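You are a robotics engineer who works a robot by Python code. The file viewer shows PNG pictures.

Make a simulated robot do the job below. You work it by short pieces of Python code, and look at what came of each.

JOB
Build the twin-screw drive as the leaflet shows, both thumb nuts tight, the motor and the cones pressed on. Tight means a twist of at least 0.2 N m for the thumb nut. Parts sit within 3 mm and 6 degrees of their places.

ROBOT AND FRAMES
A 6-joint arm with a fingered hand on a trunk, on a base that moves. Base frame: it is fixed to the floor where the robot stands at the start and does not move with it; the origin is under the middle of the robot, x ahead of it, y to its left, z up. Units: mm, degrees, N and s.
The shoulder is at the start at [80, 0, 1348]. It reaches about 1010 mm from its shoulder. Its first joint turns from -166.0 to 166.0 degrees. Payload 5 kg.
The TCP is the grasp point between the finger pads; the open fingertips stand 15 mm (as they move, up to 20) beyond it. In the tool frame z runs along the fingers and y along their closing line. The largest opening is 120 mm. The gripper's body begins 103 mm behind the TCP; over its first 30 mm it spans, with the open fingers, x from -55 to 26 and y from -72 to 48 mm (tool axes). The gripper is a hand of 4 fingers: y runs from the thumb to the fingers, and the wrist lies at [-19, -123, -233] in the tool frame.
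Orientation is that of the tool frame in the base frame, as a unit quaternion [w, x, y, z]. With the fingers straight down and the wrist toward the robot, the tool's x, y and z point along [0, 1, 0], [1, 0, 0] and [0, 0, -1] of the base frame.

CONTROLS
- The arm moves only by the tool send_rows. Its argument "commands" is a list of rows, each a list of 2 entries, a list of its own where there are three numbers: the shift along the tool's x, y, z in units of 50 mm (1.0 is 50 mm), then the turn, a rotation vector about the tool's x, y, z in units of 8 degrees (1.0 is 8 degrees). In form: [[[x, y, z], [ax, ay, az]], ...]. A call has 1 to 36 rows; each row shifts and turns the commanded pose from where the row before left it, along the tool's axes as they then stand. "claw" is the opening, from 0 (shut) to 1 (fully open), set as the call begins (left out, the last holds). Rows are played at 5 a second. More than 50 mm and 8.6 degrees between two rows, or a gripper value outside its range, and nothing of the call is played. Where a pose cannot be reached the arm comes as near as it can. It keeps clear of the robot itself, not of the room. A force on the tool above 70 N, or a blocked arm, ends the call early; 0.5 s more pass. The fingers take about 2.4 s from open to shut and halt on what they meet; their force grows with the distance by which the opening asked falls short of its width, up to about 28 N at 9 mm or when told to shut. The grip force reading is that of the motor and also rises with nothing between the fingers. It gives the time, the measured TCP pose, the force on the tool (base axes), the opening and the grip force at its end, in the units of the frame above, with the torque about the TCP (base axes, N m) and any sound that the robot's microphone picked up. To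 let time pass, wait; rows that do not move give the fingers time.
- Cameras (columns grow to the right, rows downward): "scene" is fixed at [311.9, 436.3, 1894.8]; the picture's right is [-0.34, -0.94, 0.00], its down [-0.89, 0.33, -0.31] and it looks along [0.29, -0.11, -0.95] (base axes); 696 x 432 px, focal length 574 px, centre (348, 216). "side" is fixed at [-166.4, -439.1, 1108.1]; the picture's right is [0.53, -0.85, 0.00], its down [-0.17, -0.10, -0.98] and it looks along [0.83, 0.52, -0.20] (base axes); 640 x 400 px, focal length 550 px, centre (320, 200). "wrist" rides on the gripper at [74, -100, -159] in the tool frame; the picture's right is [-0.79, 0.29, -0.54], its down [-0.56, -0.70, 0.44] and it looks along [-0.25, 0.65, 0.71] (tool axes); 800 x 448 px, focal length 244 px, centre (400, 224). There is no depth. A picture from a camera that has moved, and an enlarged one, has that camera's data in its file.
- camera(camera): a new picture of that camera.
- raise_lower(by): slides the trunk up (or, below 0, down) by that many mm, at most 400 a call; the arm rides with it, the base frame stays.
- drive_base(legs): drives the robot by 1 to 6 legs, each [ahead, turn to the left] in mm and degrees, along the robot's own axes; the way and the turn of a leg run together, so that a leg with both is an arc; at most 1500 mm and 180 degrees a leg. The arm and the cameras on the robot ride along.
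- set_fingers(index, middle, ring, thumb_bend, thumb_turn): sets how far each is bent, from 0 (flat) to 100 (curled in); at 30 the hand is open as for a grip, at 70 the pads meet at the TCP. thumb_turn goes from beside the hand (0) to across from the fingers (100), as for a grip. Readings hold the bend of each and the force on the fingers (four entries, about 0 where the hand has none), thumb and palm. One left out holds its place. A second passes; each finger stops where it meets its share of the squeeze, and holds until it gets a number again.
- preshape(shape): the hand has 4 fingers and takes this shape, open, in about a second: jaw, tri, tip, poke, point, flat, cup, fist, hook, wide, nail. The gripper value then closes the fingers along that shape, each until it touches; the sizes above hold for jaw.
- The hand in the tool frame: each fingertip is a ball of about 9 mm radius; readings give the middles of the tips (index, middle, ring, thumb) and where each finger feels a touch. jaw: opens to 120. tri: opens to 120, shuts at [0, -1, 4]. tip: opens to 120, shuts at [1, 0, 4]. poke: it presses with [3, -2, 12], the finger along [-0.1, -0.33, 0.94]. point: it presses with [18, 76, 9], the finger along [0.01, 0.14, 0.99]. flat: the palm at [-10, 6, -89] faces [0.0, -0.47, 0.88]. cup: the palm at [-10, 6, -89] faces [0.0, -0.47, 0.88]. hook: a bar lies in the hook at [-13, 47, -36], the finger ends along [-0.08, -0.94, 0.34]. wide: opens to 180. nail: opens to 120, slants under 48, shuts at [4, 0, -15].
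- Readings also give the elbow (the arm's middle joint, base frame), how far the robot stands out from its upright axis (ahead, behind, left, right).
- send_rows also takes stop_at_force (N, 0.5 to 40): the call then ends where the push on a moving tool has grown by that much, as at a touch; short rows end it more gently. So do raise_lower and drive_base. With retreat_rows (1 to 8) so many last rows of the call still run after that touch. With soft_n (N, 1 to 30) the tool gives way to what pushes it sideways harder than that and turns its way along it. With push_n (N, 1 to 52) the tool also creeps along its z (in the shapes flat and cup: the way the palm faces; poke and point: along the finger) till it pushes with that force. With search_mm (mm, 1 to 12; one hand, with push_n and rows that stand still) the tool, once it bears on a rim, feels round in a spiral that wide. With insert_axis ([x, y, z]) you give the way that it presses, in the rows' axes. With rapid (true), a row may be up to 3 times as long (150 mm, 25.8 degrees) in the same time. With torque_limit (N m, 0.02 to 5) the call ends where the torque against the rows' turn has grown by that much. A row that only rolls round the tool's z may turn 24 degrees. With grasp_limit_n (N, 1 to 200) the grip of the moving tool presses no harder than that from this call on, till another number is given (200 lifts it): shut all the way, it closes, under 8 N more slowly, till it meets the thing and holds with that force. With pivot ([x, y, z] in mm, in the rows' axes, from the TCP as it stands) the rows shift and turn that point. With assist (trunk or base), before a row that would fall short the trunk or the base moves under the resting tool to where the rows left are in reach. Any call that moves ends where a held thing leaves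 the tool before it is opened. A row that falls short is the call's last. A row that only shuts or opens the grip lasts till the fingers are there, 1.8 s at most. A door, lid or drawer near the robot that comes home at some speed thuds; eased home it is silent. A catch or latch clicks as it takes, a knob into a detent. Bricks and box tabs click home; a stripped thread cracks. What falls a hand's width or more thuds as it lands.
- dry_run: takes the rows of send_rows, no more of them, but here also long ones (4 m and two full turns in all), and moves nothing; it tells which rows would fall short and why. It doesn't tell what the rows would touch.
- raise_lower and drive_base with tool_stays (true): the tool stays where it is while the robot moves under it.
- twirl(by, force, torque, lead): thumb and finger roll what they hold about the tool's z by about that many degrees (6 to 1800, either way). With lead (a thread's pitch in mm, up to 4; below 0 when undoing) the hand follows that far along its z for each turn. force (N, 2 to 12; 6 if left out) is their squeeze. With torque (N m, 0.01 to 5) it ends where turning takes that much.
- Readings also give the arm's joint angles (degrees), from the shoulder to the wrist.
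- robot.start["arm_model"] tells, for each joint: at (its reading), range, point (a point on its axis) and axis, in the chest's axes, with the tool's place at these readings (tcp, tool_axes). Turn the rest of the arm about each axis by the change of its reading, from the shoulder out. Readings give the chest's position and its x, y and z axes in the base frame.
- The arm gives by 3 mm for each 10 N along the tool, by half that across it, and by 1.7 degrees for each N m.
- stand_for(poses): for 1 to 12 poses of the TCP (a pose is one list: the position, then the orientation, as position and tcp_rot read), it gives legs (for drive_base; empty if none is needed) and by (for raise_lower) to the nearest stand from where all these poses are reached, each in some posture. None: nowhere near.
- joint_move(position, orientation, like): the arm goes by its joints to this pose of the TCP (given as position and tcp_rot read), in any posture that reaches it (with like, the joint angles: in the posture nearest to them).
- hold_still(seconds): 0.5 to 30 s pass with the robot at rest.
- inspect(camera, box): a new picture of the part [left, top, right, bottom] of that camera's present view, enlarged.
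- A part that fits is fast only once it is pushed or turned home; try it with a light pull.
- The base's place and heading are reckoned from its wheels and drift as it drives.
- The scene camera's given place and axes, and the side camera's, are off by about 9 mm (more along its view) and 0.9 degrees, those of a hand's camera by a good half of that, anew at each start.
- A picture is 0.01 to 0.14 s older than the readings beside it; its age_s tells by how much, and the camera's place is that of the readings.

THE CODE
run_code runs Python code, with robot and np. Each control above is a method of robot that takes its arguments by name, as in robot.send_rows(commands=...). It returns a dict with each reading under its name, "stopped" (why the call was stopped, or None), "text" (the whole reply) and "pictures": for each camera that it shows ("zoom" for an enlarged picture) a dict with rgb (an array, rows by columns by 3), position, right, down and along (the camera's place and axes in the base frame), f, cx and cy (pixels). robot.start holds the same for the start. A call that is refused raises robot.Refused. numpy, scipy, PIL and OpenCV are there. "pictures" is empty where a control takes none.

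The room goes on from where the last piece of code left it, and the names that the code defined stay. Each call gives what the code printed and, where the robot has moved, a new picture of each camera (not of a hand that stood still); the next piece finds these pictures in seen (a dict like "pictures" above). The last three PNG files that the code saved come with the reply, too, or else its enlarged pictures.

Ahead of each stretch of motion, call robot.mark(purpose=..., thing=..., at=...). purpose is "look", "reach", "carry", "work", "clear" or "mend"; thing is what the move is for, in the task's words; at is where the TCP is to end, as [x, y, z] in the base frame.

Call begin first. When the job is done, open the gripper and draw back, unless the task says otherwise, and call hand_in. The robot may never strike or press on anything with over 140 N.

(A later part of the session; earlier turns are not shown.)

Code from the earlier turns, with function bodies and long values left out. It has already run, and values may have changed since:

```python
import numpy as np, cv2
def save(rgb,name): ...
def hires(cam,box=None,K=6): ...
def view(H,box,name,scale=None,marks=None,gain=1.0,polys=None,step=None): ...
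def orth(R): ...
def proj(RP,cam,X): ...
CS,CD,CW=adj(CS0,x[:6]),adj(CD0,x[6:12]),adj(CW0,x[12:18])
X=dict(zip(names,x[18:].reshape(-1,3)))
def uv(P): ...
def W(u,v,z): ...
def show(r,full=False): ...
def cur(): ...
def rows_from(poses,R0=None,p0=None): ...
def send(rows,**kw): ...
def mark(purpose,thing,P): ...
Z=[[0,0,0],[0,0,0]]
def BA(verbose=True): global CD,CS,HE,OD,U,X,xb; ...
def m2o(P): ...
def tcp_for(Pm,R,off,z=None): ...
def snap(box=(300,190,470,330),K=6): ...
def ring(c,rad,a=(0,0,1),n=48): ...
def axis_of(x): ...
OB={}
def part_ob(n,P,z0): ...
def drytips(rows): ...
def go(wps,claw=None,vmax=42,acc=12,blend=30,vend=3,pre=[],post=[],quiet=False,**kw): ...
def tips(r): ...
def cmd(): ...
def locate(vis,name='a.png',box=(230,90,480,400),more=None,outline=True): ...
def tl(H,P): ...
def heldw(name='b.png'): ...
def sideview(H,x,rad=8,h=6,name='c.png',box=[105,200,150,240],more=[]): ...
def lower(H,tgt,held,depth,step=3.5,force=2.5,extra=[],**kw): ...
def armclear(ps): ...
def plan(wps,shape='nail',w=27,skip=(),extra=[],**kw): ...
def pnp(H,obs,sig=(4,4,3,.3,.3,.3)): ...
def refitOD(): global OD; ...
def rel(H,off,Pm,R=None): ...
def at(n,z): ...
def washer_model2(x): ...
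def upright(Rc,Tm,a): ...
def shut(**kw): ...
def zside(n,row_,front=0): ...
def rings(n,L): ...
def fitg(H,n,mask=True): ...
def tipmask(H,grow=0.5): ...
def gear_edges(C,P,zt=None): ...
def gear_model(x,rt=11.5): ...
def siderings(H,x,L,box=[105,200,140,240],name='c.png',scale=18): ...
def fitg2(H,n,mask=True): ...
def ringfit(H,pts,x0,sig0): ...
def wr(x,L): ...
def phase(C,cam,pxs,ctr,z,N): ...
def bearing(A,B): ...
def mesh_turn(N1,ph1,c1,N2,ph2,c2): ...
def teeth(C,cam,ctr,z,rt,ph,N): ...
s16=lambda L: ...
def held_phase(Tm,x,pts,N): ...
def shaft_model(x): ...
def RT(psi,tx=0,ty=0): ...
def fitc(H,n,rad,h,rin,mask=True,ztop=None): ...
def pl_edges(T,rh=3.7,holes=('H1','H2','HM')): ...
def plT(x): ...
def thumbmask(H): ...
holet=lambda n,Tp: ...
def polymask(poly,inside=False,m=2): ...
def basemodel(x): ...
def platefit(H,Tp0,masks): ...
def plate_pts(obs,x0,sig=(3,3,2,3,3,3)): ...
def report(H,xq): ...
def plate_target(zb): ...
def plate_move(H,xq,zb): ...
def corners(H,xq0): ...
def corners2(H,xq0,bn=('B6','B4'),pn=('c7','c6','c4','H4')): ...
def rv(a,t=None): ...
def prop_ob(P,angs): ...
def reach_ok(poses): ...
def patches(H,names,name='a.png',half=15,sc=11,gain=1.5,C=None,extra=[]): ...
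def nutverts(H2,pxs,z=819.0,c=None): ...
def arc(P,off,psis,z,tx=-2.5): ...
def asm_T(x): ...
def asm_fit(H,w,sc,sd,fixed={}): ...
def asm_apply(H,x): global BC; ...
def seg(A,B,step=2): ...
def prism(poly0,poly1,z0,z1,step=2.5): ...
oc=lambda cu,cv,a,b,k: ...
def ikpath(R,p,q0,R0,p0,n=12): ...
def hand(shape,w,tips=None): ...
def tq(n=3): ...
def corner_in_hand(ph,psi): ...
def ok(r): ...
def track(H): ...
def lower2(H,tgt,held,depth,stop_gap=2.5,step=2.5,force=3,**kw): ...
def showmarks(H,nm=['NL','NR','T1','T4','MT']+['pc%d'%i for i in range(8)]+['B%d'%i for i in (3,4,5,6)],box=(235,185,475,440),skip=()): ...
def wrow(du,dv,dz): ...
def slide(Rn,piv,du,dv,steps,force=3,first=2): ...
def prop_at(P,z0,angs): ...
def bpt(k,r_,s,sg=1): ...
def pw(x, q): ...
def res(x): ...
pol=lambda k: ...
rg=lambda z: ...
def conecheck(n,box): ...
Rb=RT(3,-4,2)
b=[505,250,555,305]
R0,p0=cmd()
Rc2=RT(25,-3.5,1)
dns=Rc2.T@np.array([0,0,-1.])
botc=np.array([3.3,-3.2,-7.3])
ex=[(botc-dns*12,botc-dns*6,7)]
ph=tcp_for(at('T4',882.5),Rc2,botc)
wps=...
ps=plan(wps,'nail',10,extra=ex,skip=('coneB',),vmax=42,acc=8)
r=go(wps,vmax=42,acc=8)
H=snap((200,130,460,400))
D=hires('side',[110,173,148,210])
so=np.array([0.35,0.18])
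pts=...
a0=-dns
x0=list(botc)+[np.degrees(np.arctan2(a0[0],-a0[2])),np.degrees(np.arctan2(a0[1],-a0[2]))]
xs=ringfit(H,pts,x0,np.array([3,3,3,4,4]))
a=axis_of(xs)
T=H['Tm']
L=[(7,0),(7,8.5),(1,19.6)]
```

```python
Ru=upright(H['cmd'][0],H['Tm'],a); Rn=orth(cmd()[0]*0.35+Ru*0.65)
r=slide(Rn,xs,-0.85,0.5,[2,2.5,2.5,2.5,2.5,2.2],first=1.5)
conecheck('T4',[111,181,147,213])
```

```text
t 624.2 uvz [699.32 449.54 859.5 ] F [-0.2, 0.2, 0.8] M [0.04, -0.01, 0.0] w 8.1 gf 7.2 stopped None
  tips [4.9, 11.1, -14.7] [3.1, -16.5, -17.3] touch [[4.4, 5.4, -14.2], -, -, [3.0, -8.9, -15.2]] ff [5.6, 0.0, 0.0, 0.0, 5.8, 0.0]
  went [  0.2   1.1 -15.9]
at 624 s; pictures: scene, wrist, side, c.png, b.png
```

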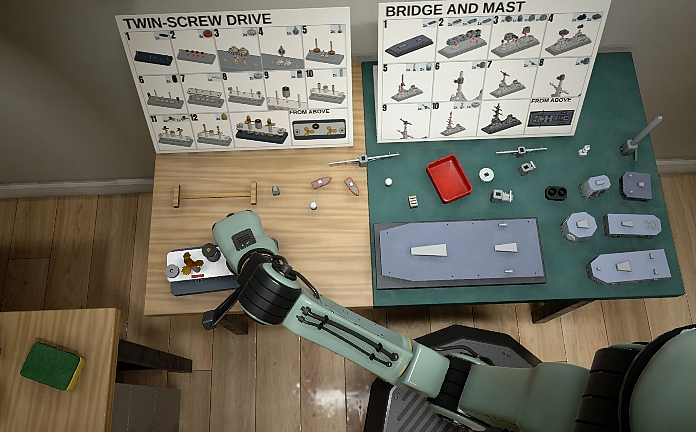

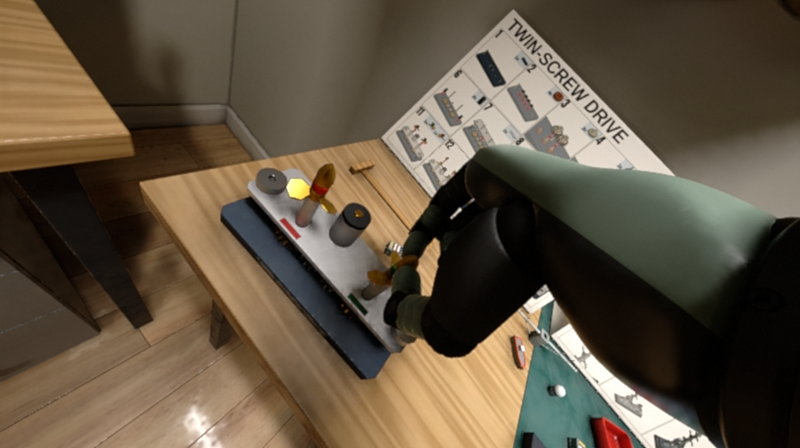

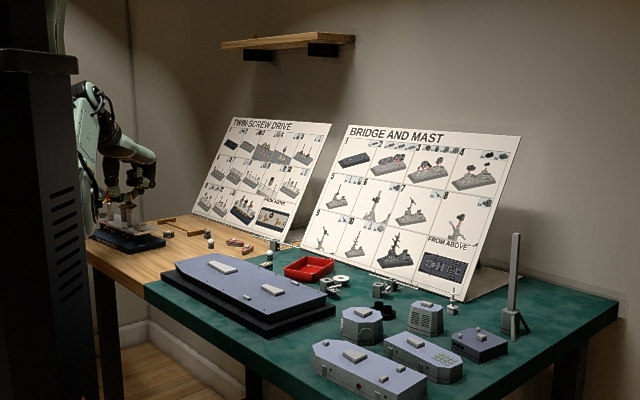

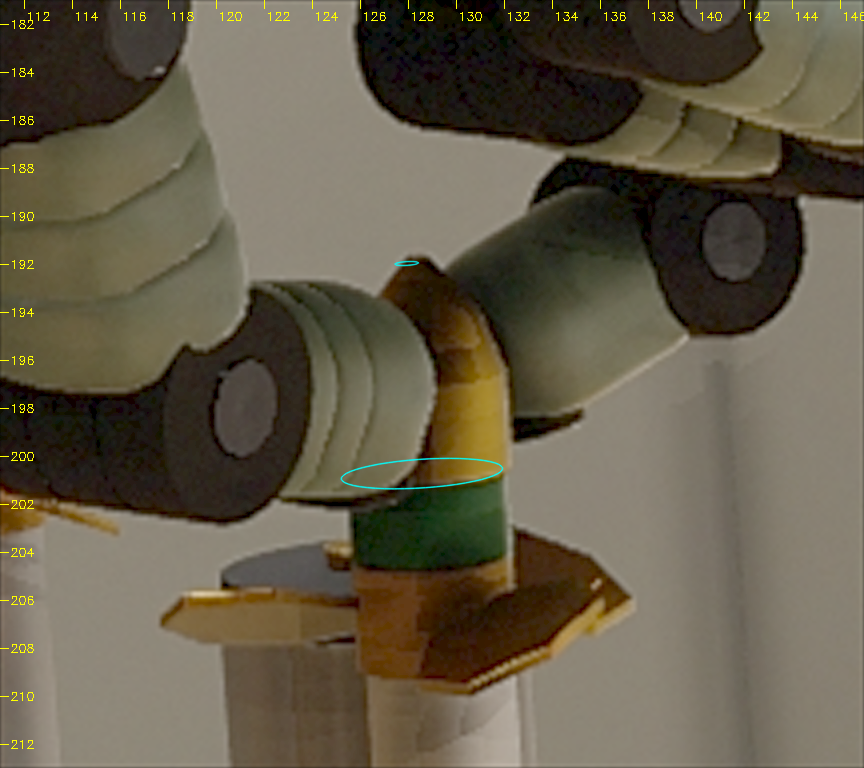

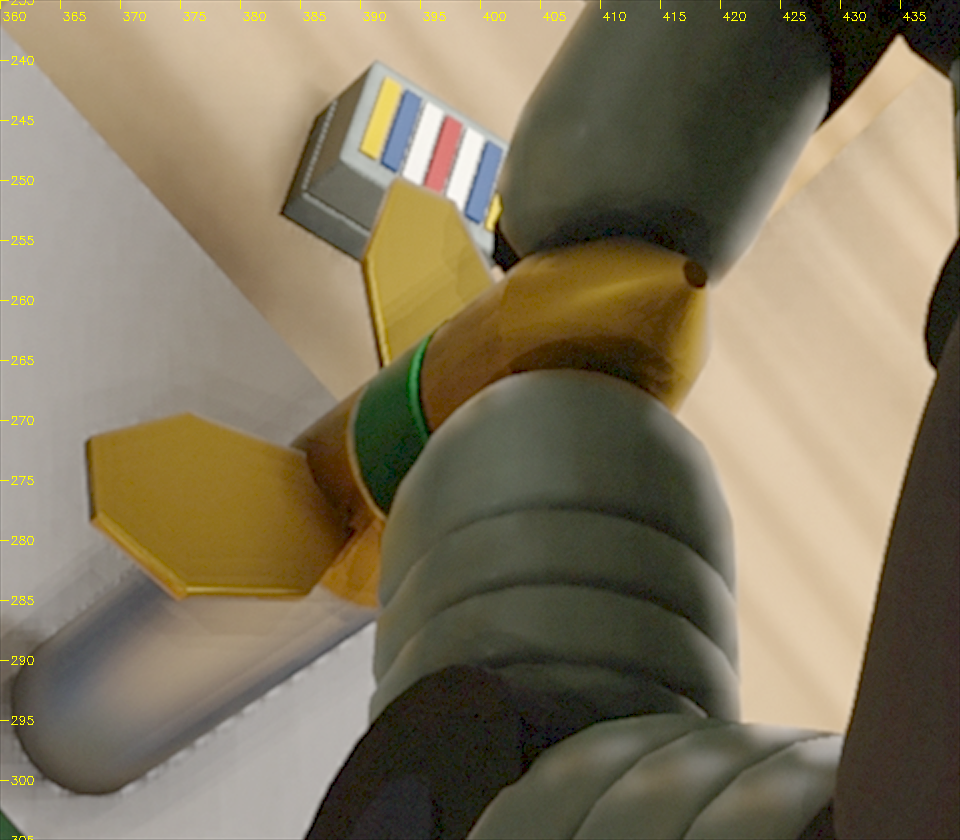

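```python
mark('work','cone',cur()[1]-[0,0,1])
r=send([wrow(0.2,-0.6,-1.2)]+[wrow(0,0,-1.7)]*7,stop_at_force=11); show(r); tips(r); print(r['text'][-200:])
conecheck('T4',[111,181,147,213])
```

```text
t 626.4 uvz [699.99 451.01 855.6 ] F [-0.6, 0.4, 3.9] M [0.01, -0.04, -0.02] w 7.1 gf 7.2 stopped stopped in row 8: the force on the tool changed by as much as was asked; the commanded pose now lies on the row's line, as far along as the tool got
  tips [5.5, 11.0, -14.1] [3.2, -13.4, -18.8] touch [[4.3, 4.7, -11.2], -, -, [1.8, -7.5, -15.7]] ff [4.9, 0.1, 0.1, 0.0, 9.4, 0.0]
8665, 0.0001], [-0.0005, -0.0004, 1.0]]
heard: snap
stopped in row 8: the force on the tool changed by as much as was asked; the commanded pose now lies on the row's line, as far along as the tool got
at 626 s; pictures: scene, wrist, side, c.png, b.png
```

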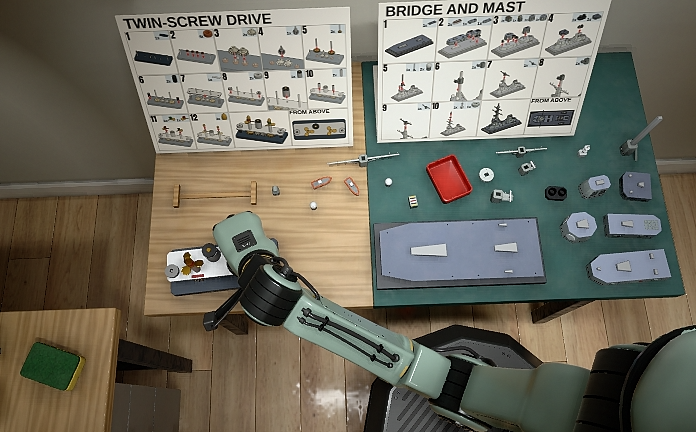

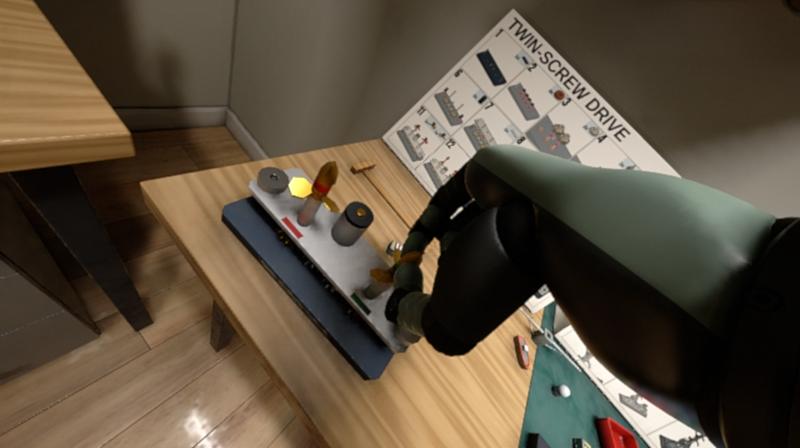

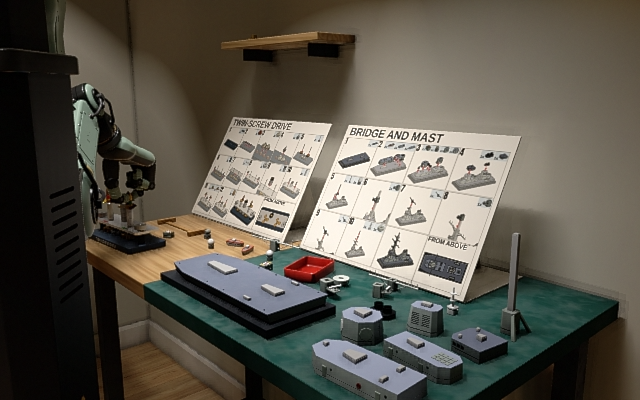

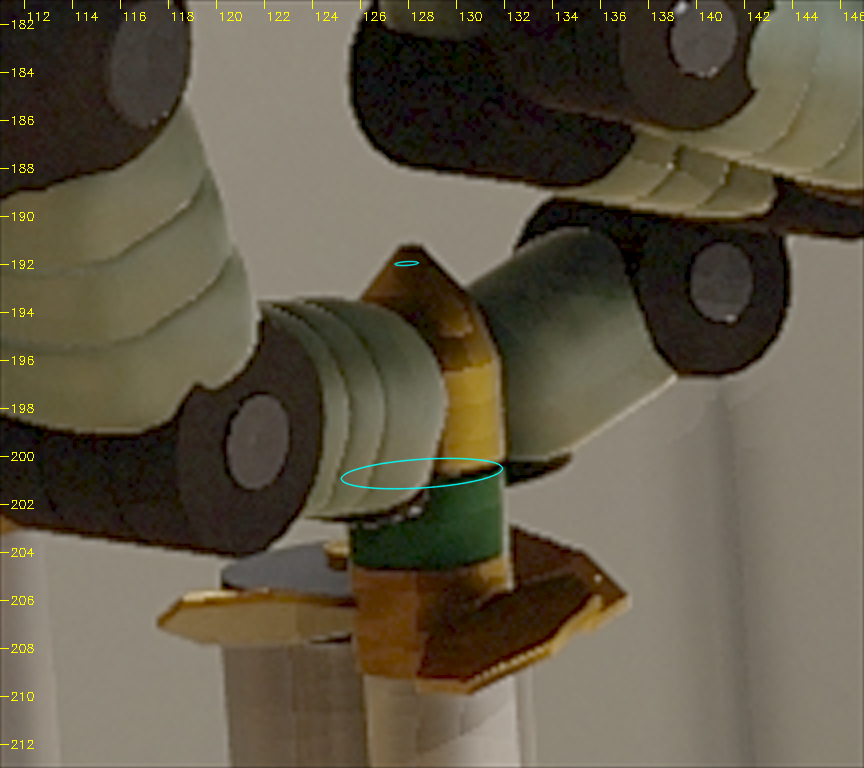

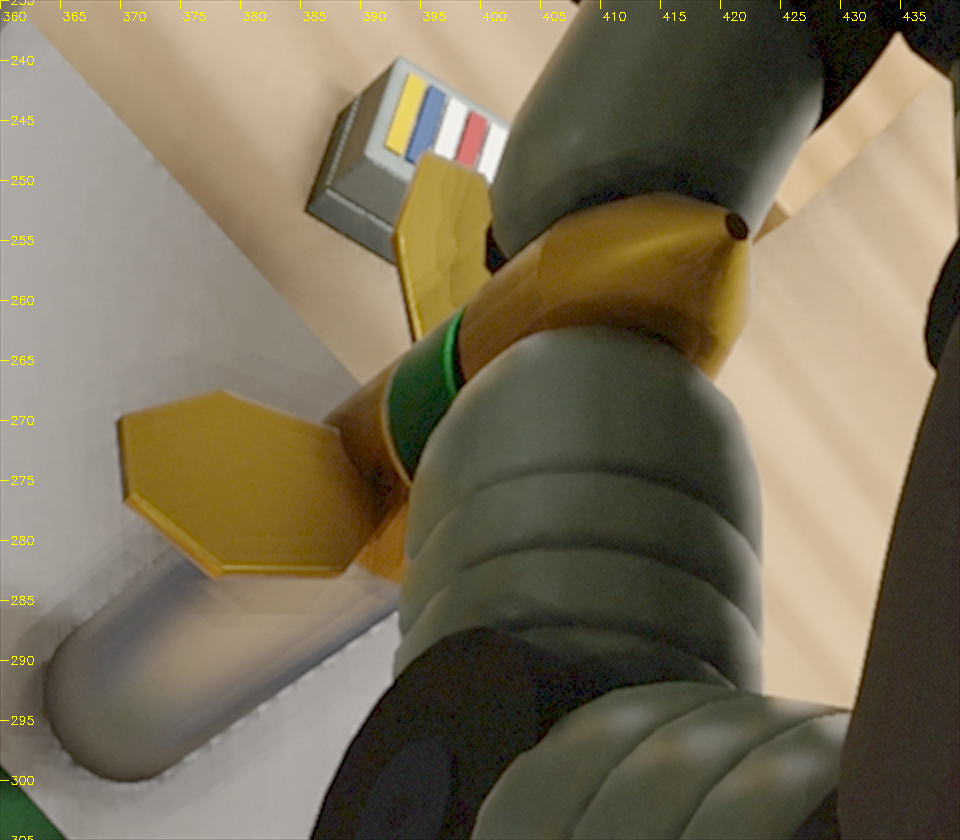

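```python
OB['coneB']=part_ob('coneB',X['P4'],867)
R0,p0=cmd()
pend=m2o(W(660,440,945))
mark('clear','cone',pend)
up=rows_from([(R0,p0+[0,0,2.5])],R0,p0)
r=send(up+[Z,Z],claw=26/120); show(r); tips(r); print('heard' in r['text'])
R0,p0=cmd()
r=go([(R0,p0+[0,0,45]),(R0,pend)],claw=50/120,acc=9); print('heard' in r['text'])
D=hires('side',[85,180,172,258]); view(D,[85,180,172,258],'a.png',12,gain=2.0)
H=snap((200,130,440,400)); view(H,[200,150,440,400],'b.png',4,gain=1.6)
```

```text
t 627.5 uvz [700.39 449.63 856.6 ] F [0.2, 0.1, -0.9] M [-0.01, 0.02, -0.02] w 24.7 gf 0.0 stopped None
  tips [4.3, 21.5, -13.5] [2.9, -24.5, -16.3] touch None ff [0.1, 0.0, 0.0, 0.0, 0.1, 0.0]
False
t 629.4 uvz [655.64 440.59 945.4 ] F [-0.1, -0.1, 0.7] M [0.01, 0.0, -0.03] w 49.8 gf 0.0 stopped None
  rows 7 err [-1.45 -0.27  0.4 ] [0.19 0.06 0.13] {'margin': np.float64(17.1), 'elbow_z': 952, 'err': np.float64(0.0), 'q': array([-15.,   9., 126., -23., -98.,  27.])}
False
at 629 s; pictures: scene, wrist, side, a.png, b.png
```

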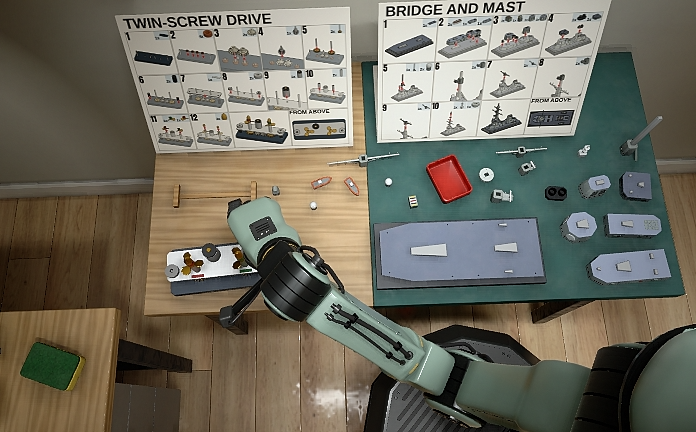

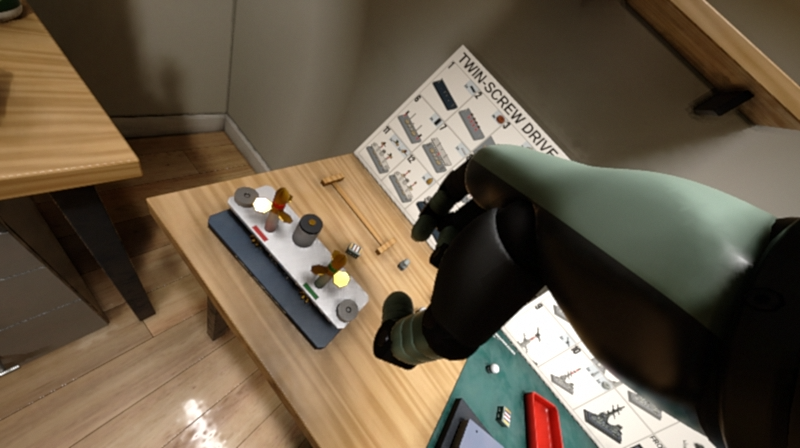

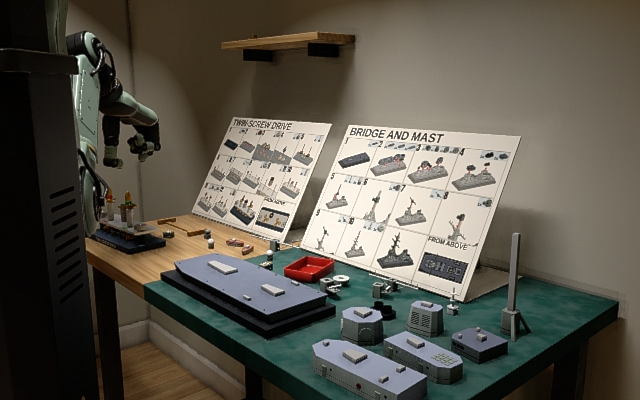

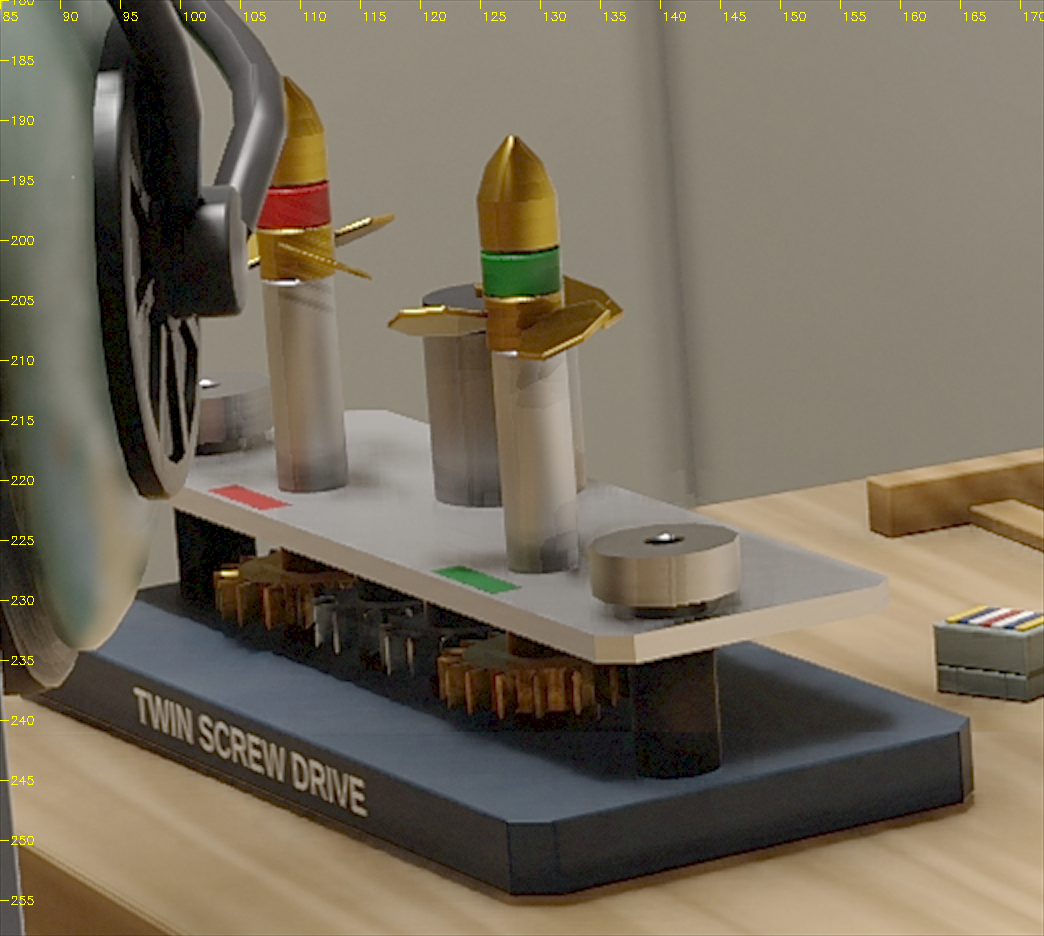

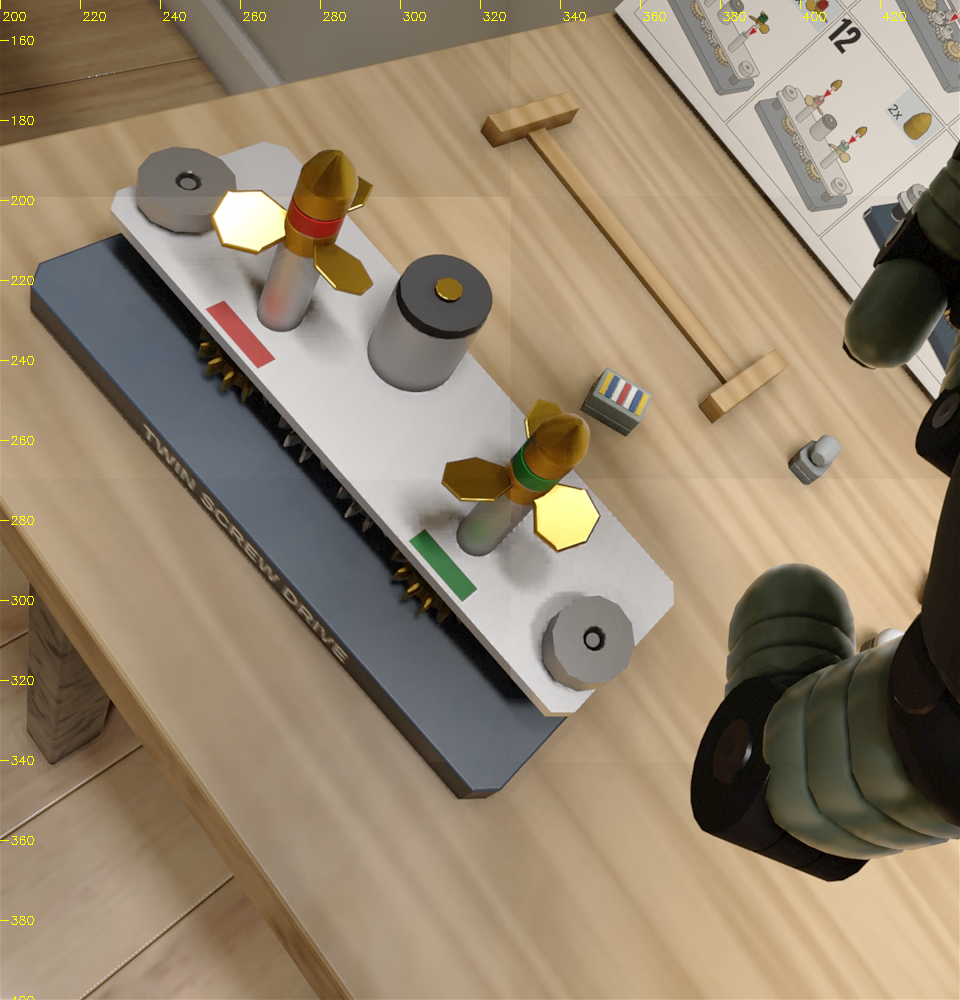

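```python
H['cmd']=cmd()
f=lambda x,y:(200+x/4,150+y/4)
pnp(H,{'pc0':f(288,149),'pc7':f(262,141),'pc5':f(111,213),'pc6':f(117,190),'pc3':f(572,713),'pc4':f(549,711),'pc1':f(672,581),'pc2':f(673,603),'MT':f(450,289)})
def bpt2(an,r_,s,sg): 
    an=np.radians(an); lat=s*np.cos(np.radians(25)); return np.array([r_*np.cos(an)-lat*np.sin(an),r_*np.sin(an)+lat*np.cos(an),5.7-sg*s*np.sin(np.radians(25))])
polys=[]
for n,sg in (('S1',-1),('S4',1)):
    for an in (175.05,55.05,-64.95):
        Q=np.array([bpt2(an,*q,sg) for q in [(6,3),(12.8,8.6),(20.8,7),(24,0),(20.8,-7),(12.8,-8.6),(6,-3)]])+uv(X[n])
        polys.append(proj(H['C2'],'wrist',np.array([W(*q) for q in Q])))
view(H,[245,180,360,295],'b.png',9,gain=1.6,polys=polys)
b=[100,182,140,225]; D=hires('side',b); view(D,b,'a.png',22,gain=2.0,polys=[proj(CD,'side',ring(at(n,z),q))+np.array([0.25,0.2]) for n in ('T1','T4') for q,z in ((1,887.4),)])
```

```text
pnp [ 0.8   0.84  2.04 -0.21  0.08  0.49] [-0.4 -0.2  0.4  0.3 -0.1 -0.7  0.   0.5  0.3 -0.4  0.3  0.1 -0.   0.3 -0.1  0.1 -0.4  0.2]
at 629 s; pictures: scene, wrist, side, b.png, a.png
```

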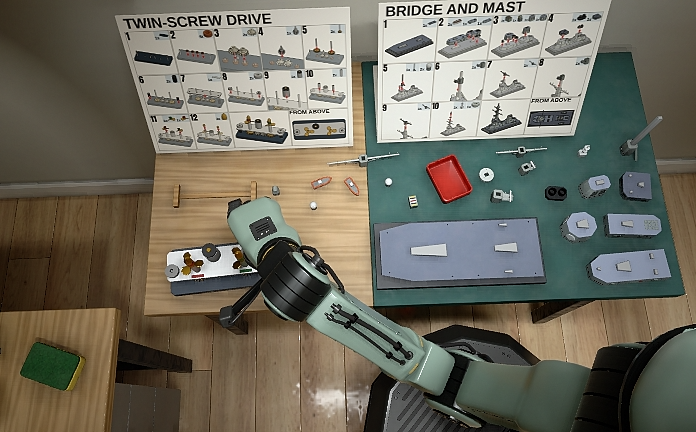

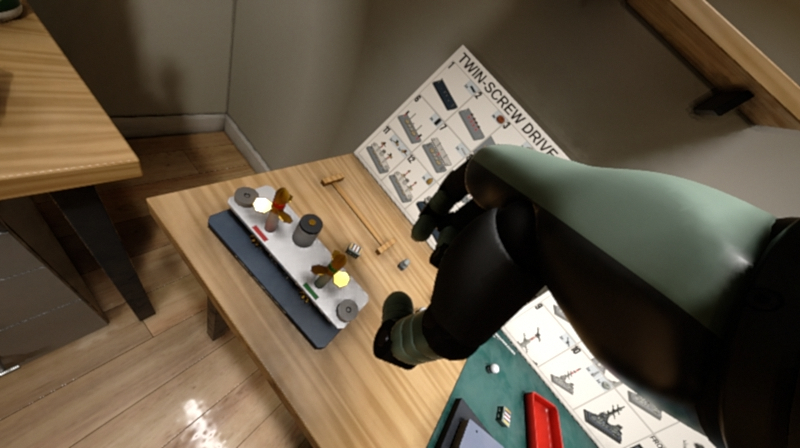

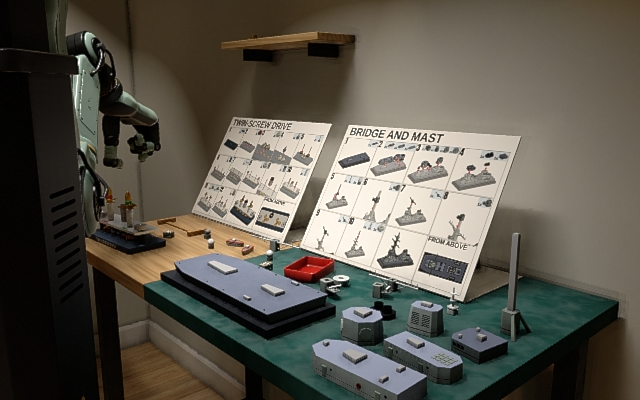

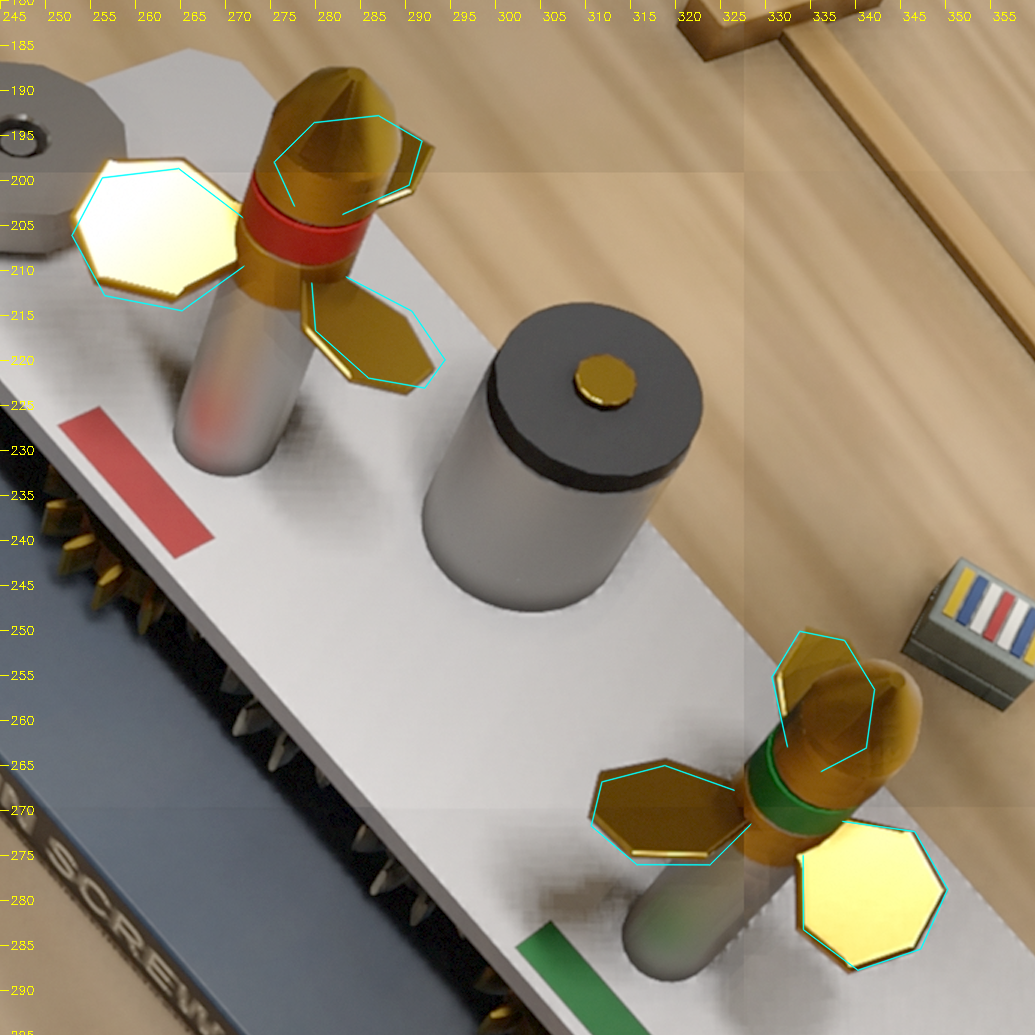

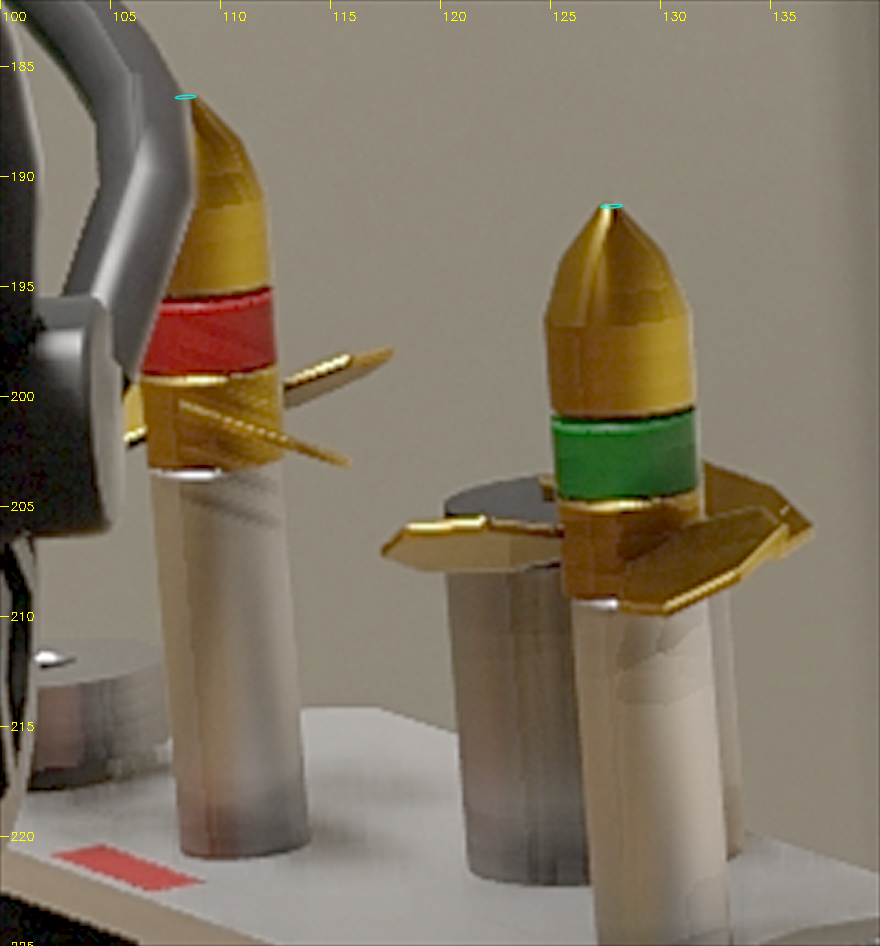

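```python
R0,p0=cmd(); pend=m2o(W(480,490,985))
wps=[(RT(25,-3.5,0),pend)]
ps=plan(wps,'nail',60); dr=robot.dry_run(commands=rows_from(ps,R0,p0))['text']; print(dr[:120])
if dr.startswith('every row'):
    mark('clear','twin-screw drive',pend)
    r=go(wps,claw=0.6,acc=9); print('heard' in r['text'])
b=[160,225,290,300]; S=hires('scene',b)
polys=[]
for n,sg in (('S1',-1),('S4',1)):
    for an in (175.05,55.05,-64.95):
        Q=np.array([bpt2(an,*q,sg) for q in [(6,3),(12.8,8.6),(20.8,7),(24,0),(20.8,-7),(12.8,-8.6),(6,-3)]])+uv(X[n])
        polys.append(proj(CS,'scene',np.array([W(*q) for q in Q])))
view(S,b,'a.png',10,polys=polys)
s0=robot.start['pictures']; s1=robot.camera(camera='scene')['pictures']['scene']['rgb']; d1=robot.camera(camera='side')['pictures']['side']['rgb']
save(np.vstack([cv2.resize(s0['scene']['rgb'][0:330,100:696],None,fx=2,fy=2,interpolation=cv2.INTER_CUBIC),cv2.resize(s1[0:330,100:696],None,fx=2,fy=2,interpolation=cv2.INTER_CUBIC)]),'b.png')
save(np.vstack([cv2.resize(s0['side']['rgb'][110:400,60:640],None,fx=2,fy=2,interpolation=cv2.INTER_CUBIC),cv2.resize(d1[110:400,60:640],None,fx=2,fy=2,interpolation=cv2.INTER_CUBIC)]),'c.png')
```

```text
plan 9 {'margin': np.float64(1.9), 'elbow_z': 944, 'err': np.float64(0.0), 'q': array([  12.,    2.,  145.,   -7., -107.,    6.])} 
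  [(81.0, 'coneB', 3, [646.0, 443.0, 948.0]), (91.1, 'shB', 3, [646.0, 443.0, 948.0]), (97.9, 'green', 3, [646.0, 443.0, 948.0]), (115.0, 'slB', 3, [646.0, 443.0, 948.0])] 
  arm (281.2, 'shB', [646.0, 443.0, 948.0])
every row is in reach
fingertips at the last pose, as now bent (base frame): [[644.0, 314.0, 1001.0], [605.0, 295.0, 104
t 631.9 uvz [476.66 491.09 985.  ] F [0.4, 0.6, -0.9] M [0.0, 0.0, -0.01] w 72.1 gf 0.1 stopped None
  rows 10 err [-0.23  0.53  0.  ] [-0.24  0.07 -0.08] {'margin': np.float64(1.9), 'elbow_z': 944, 'err': np.float64(0.0), 'q': array([  12.,    2.,  145.,   -7., -107.,    6.])}
False
at 632 s; pictures: scene, wrist, side, a.png, b.png, c.png
```

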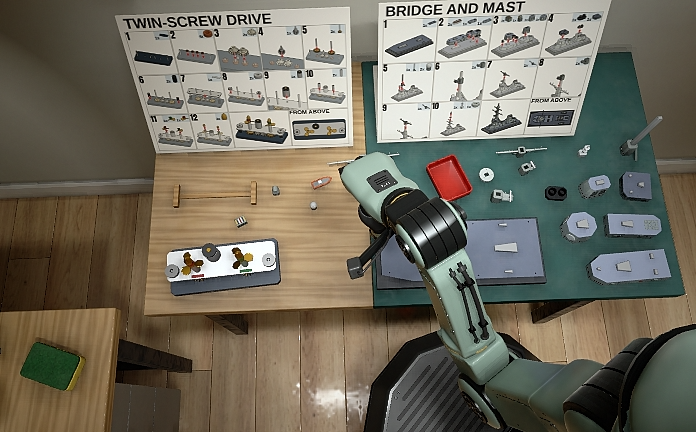

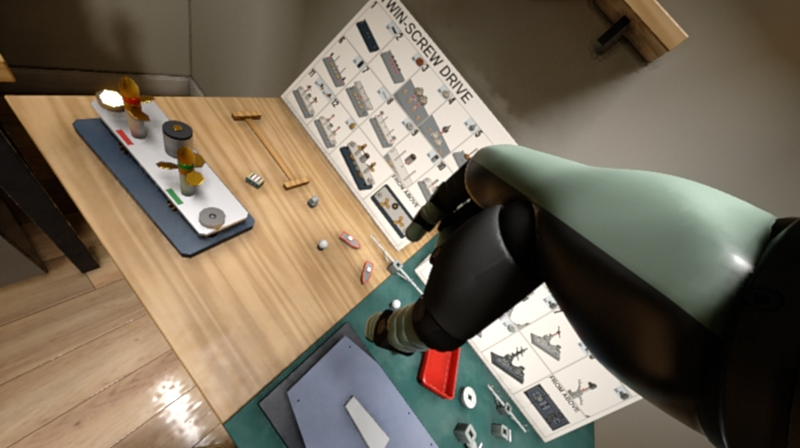

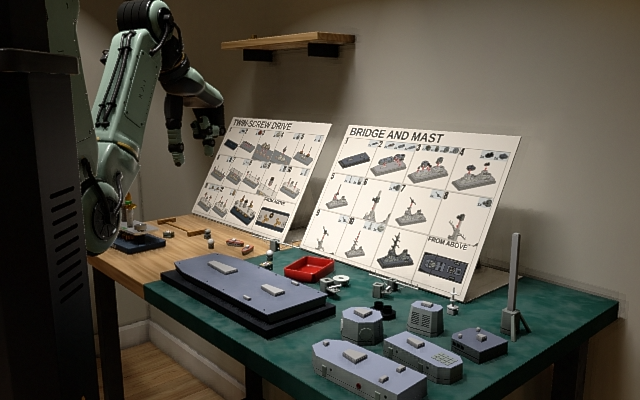

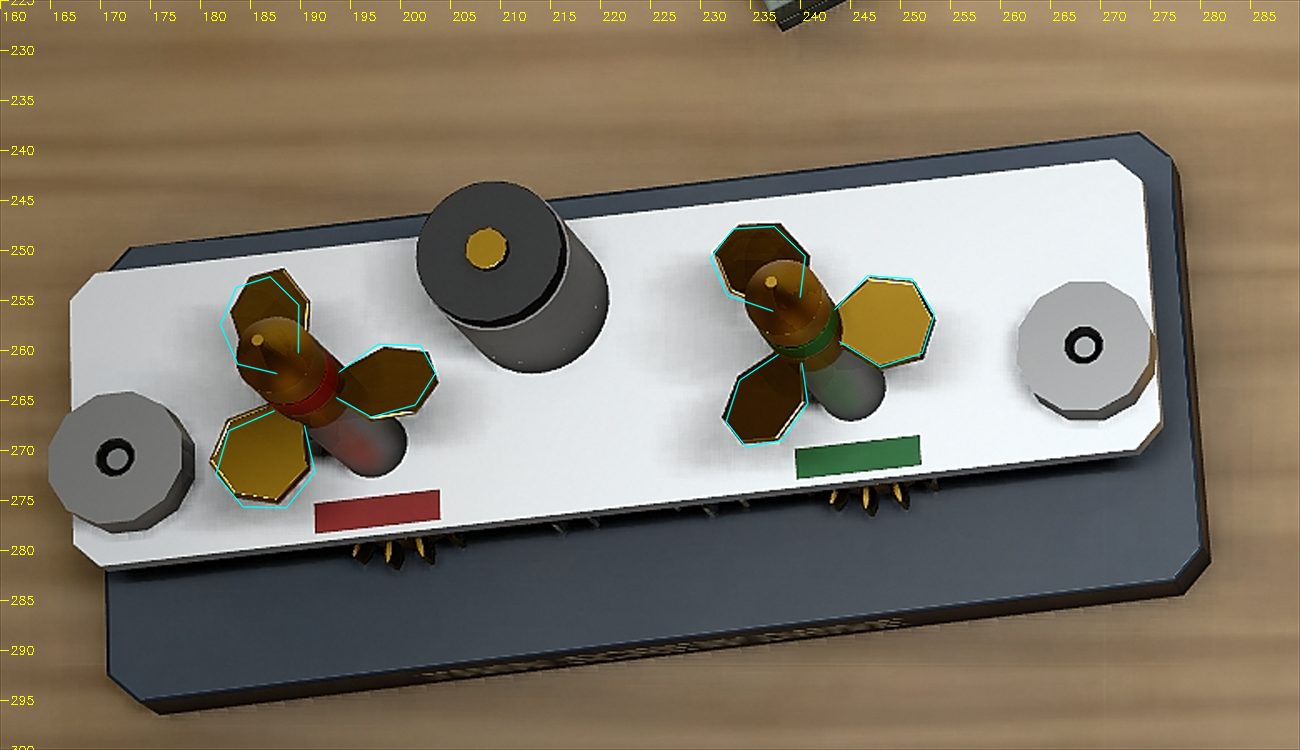

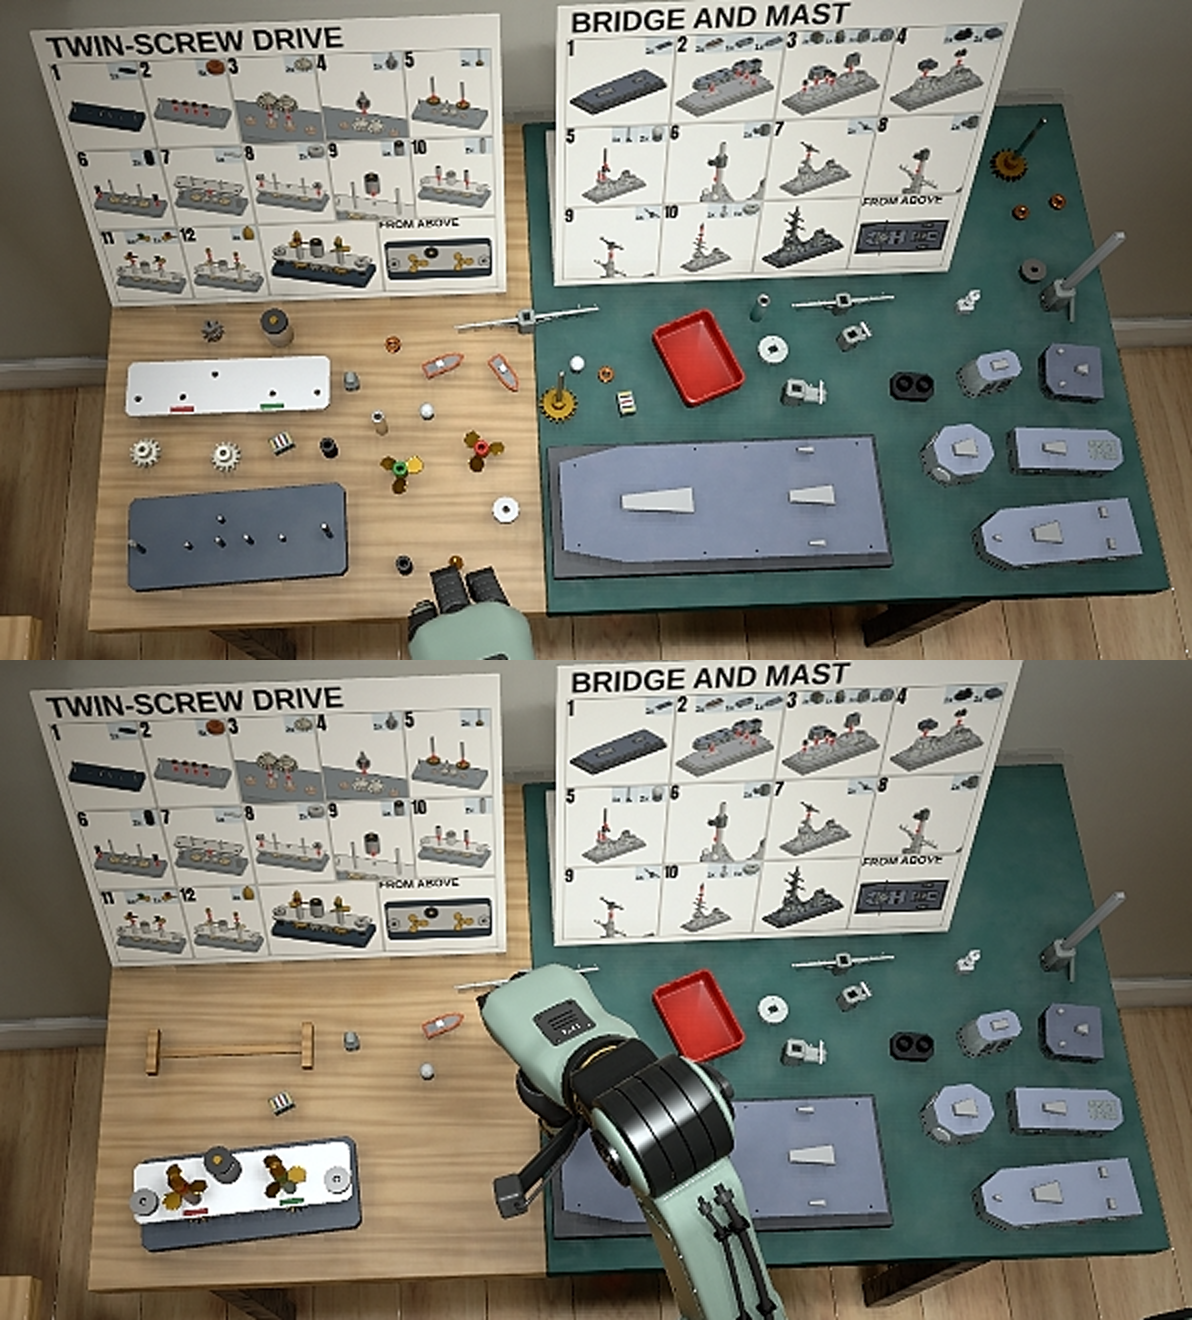

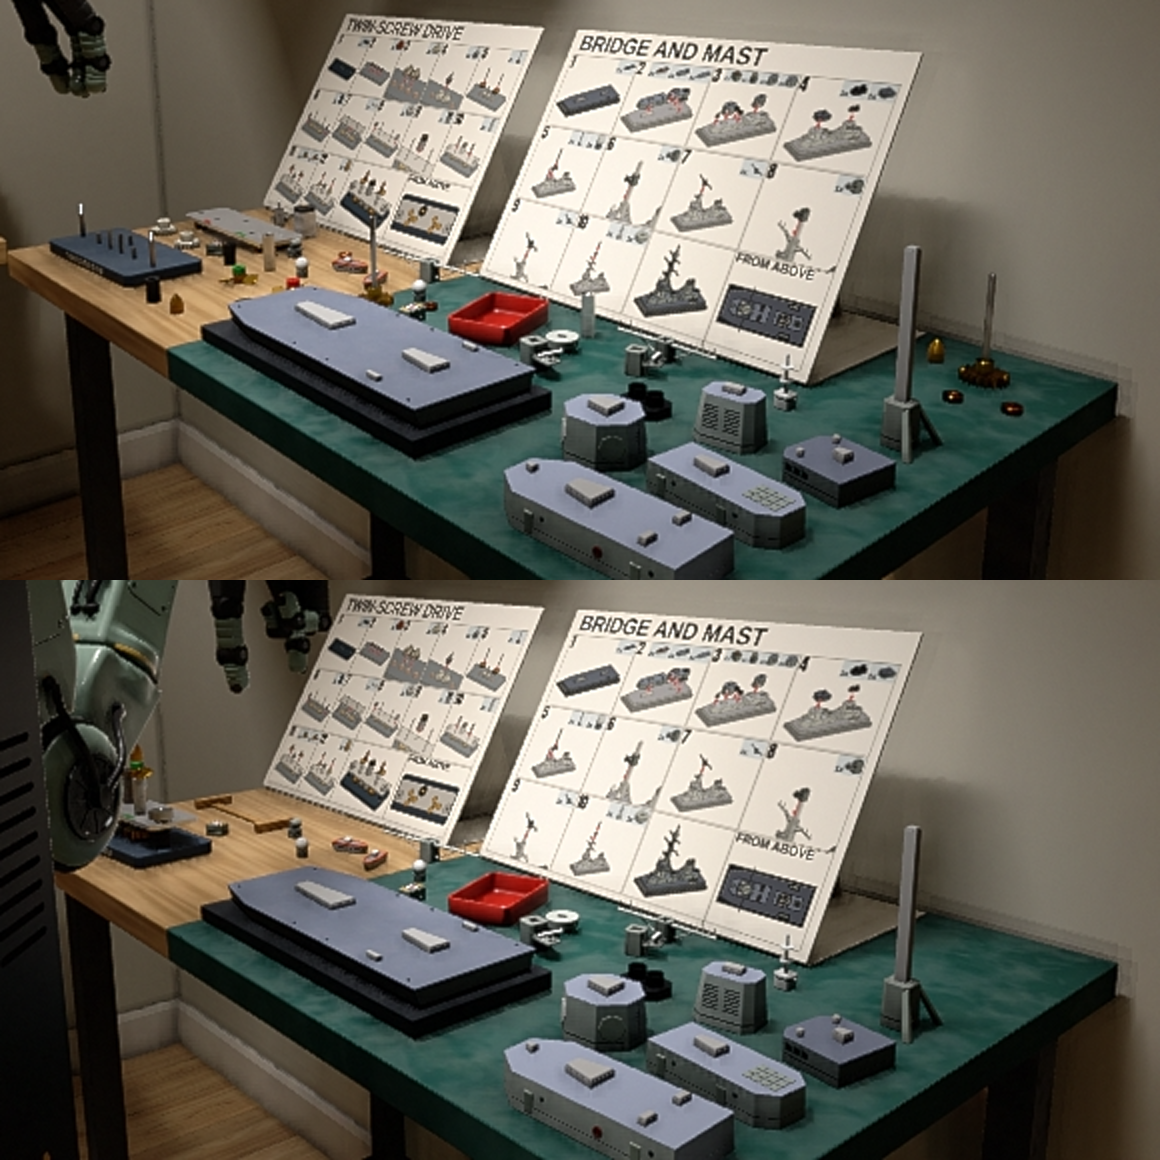

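Request:
hand_in()

```text
Handed in.
```

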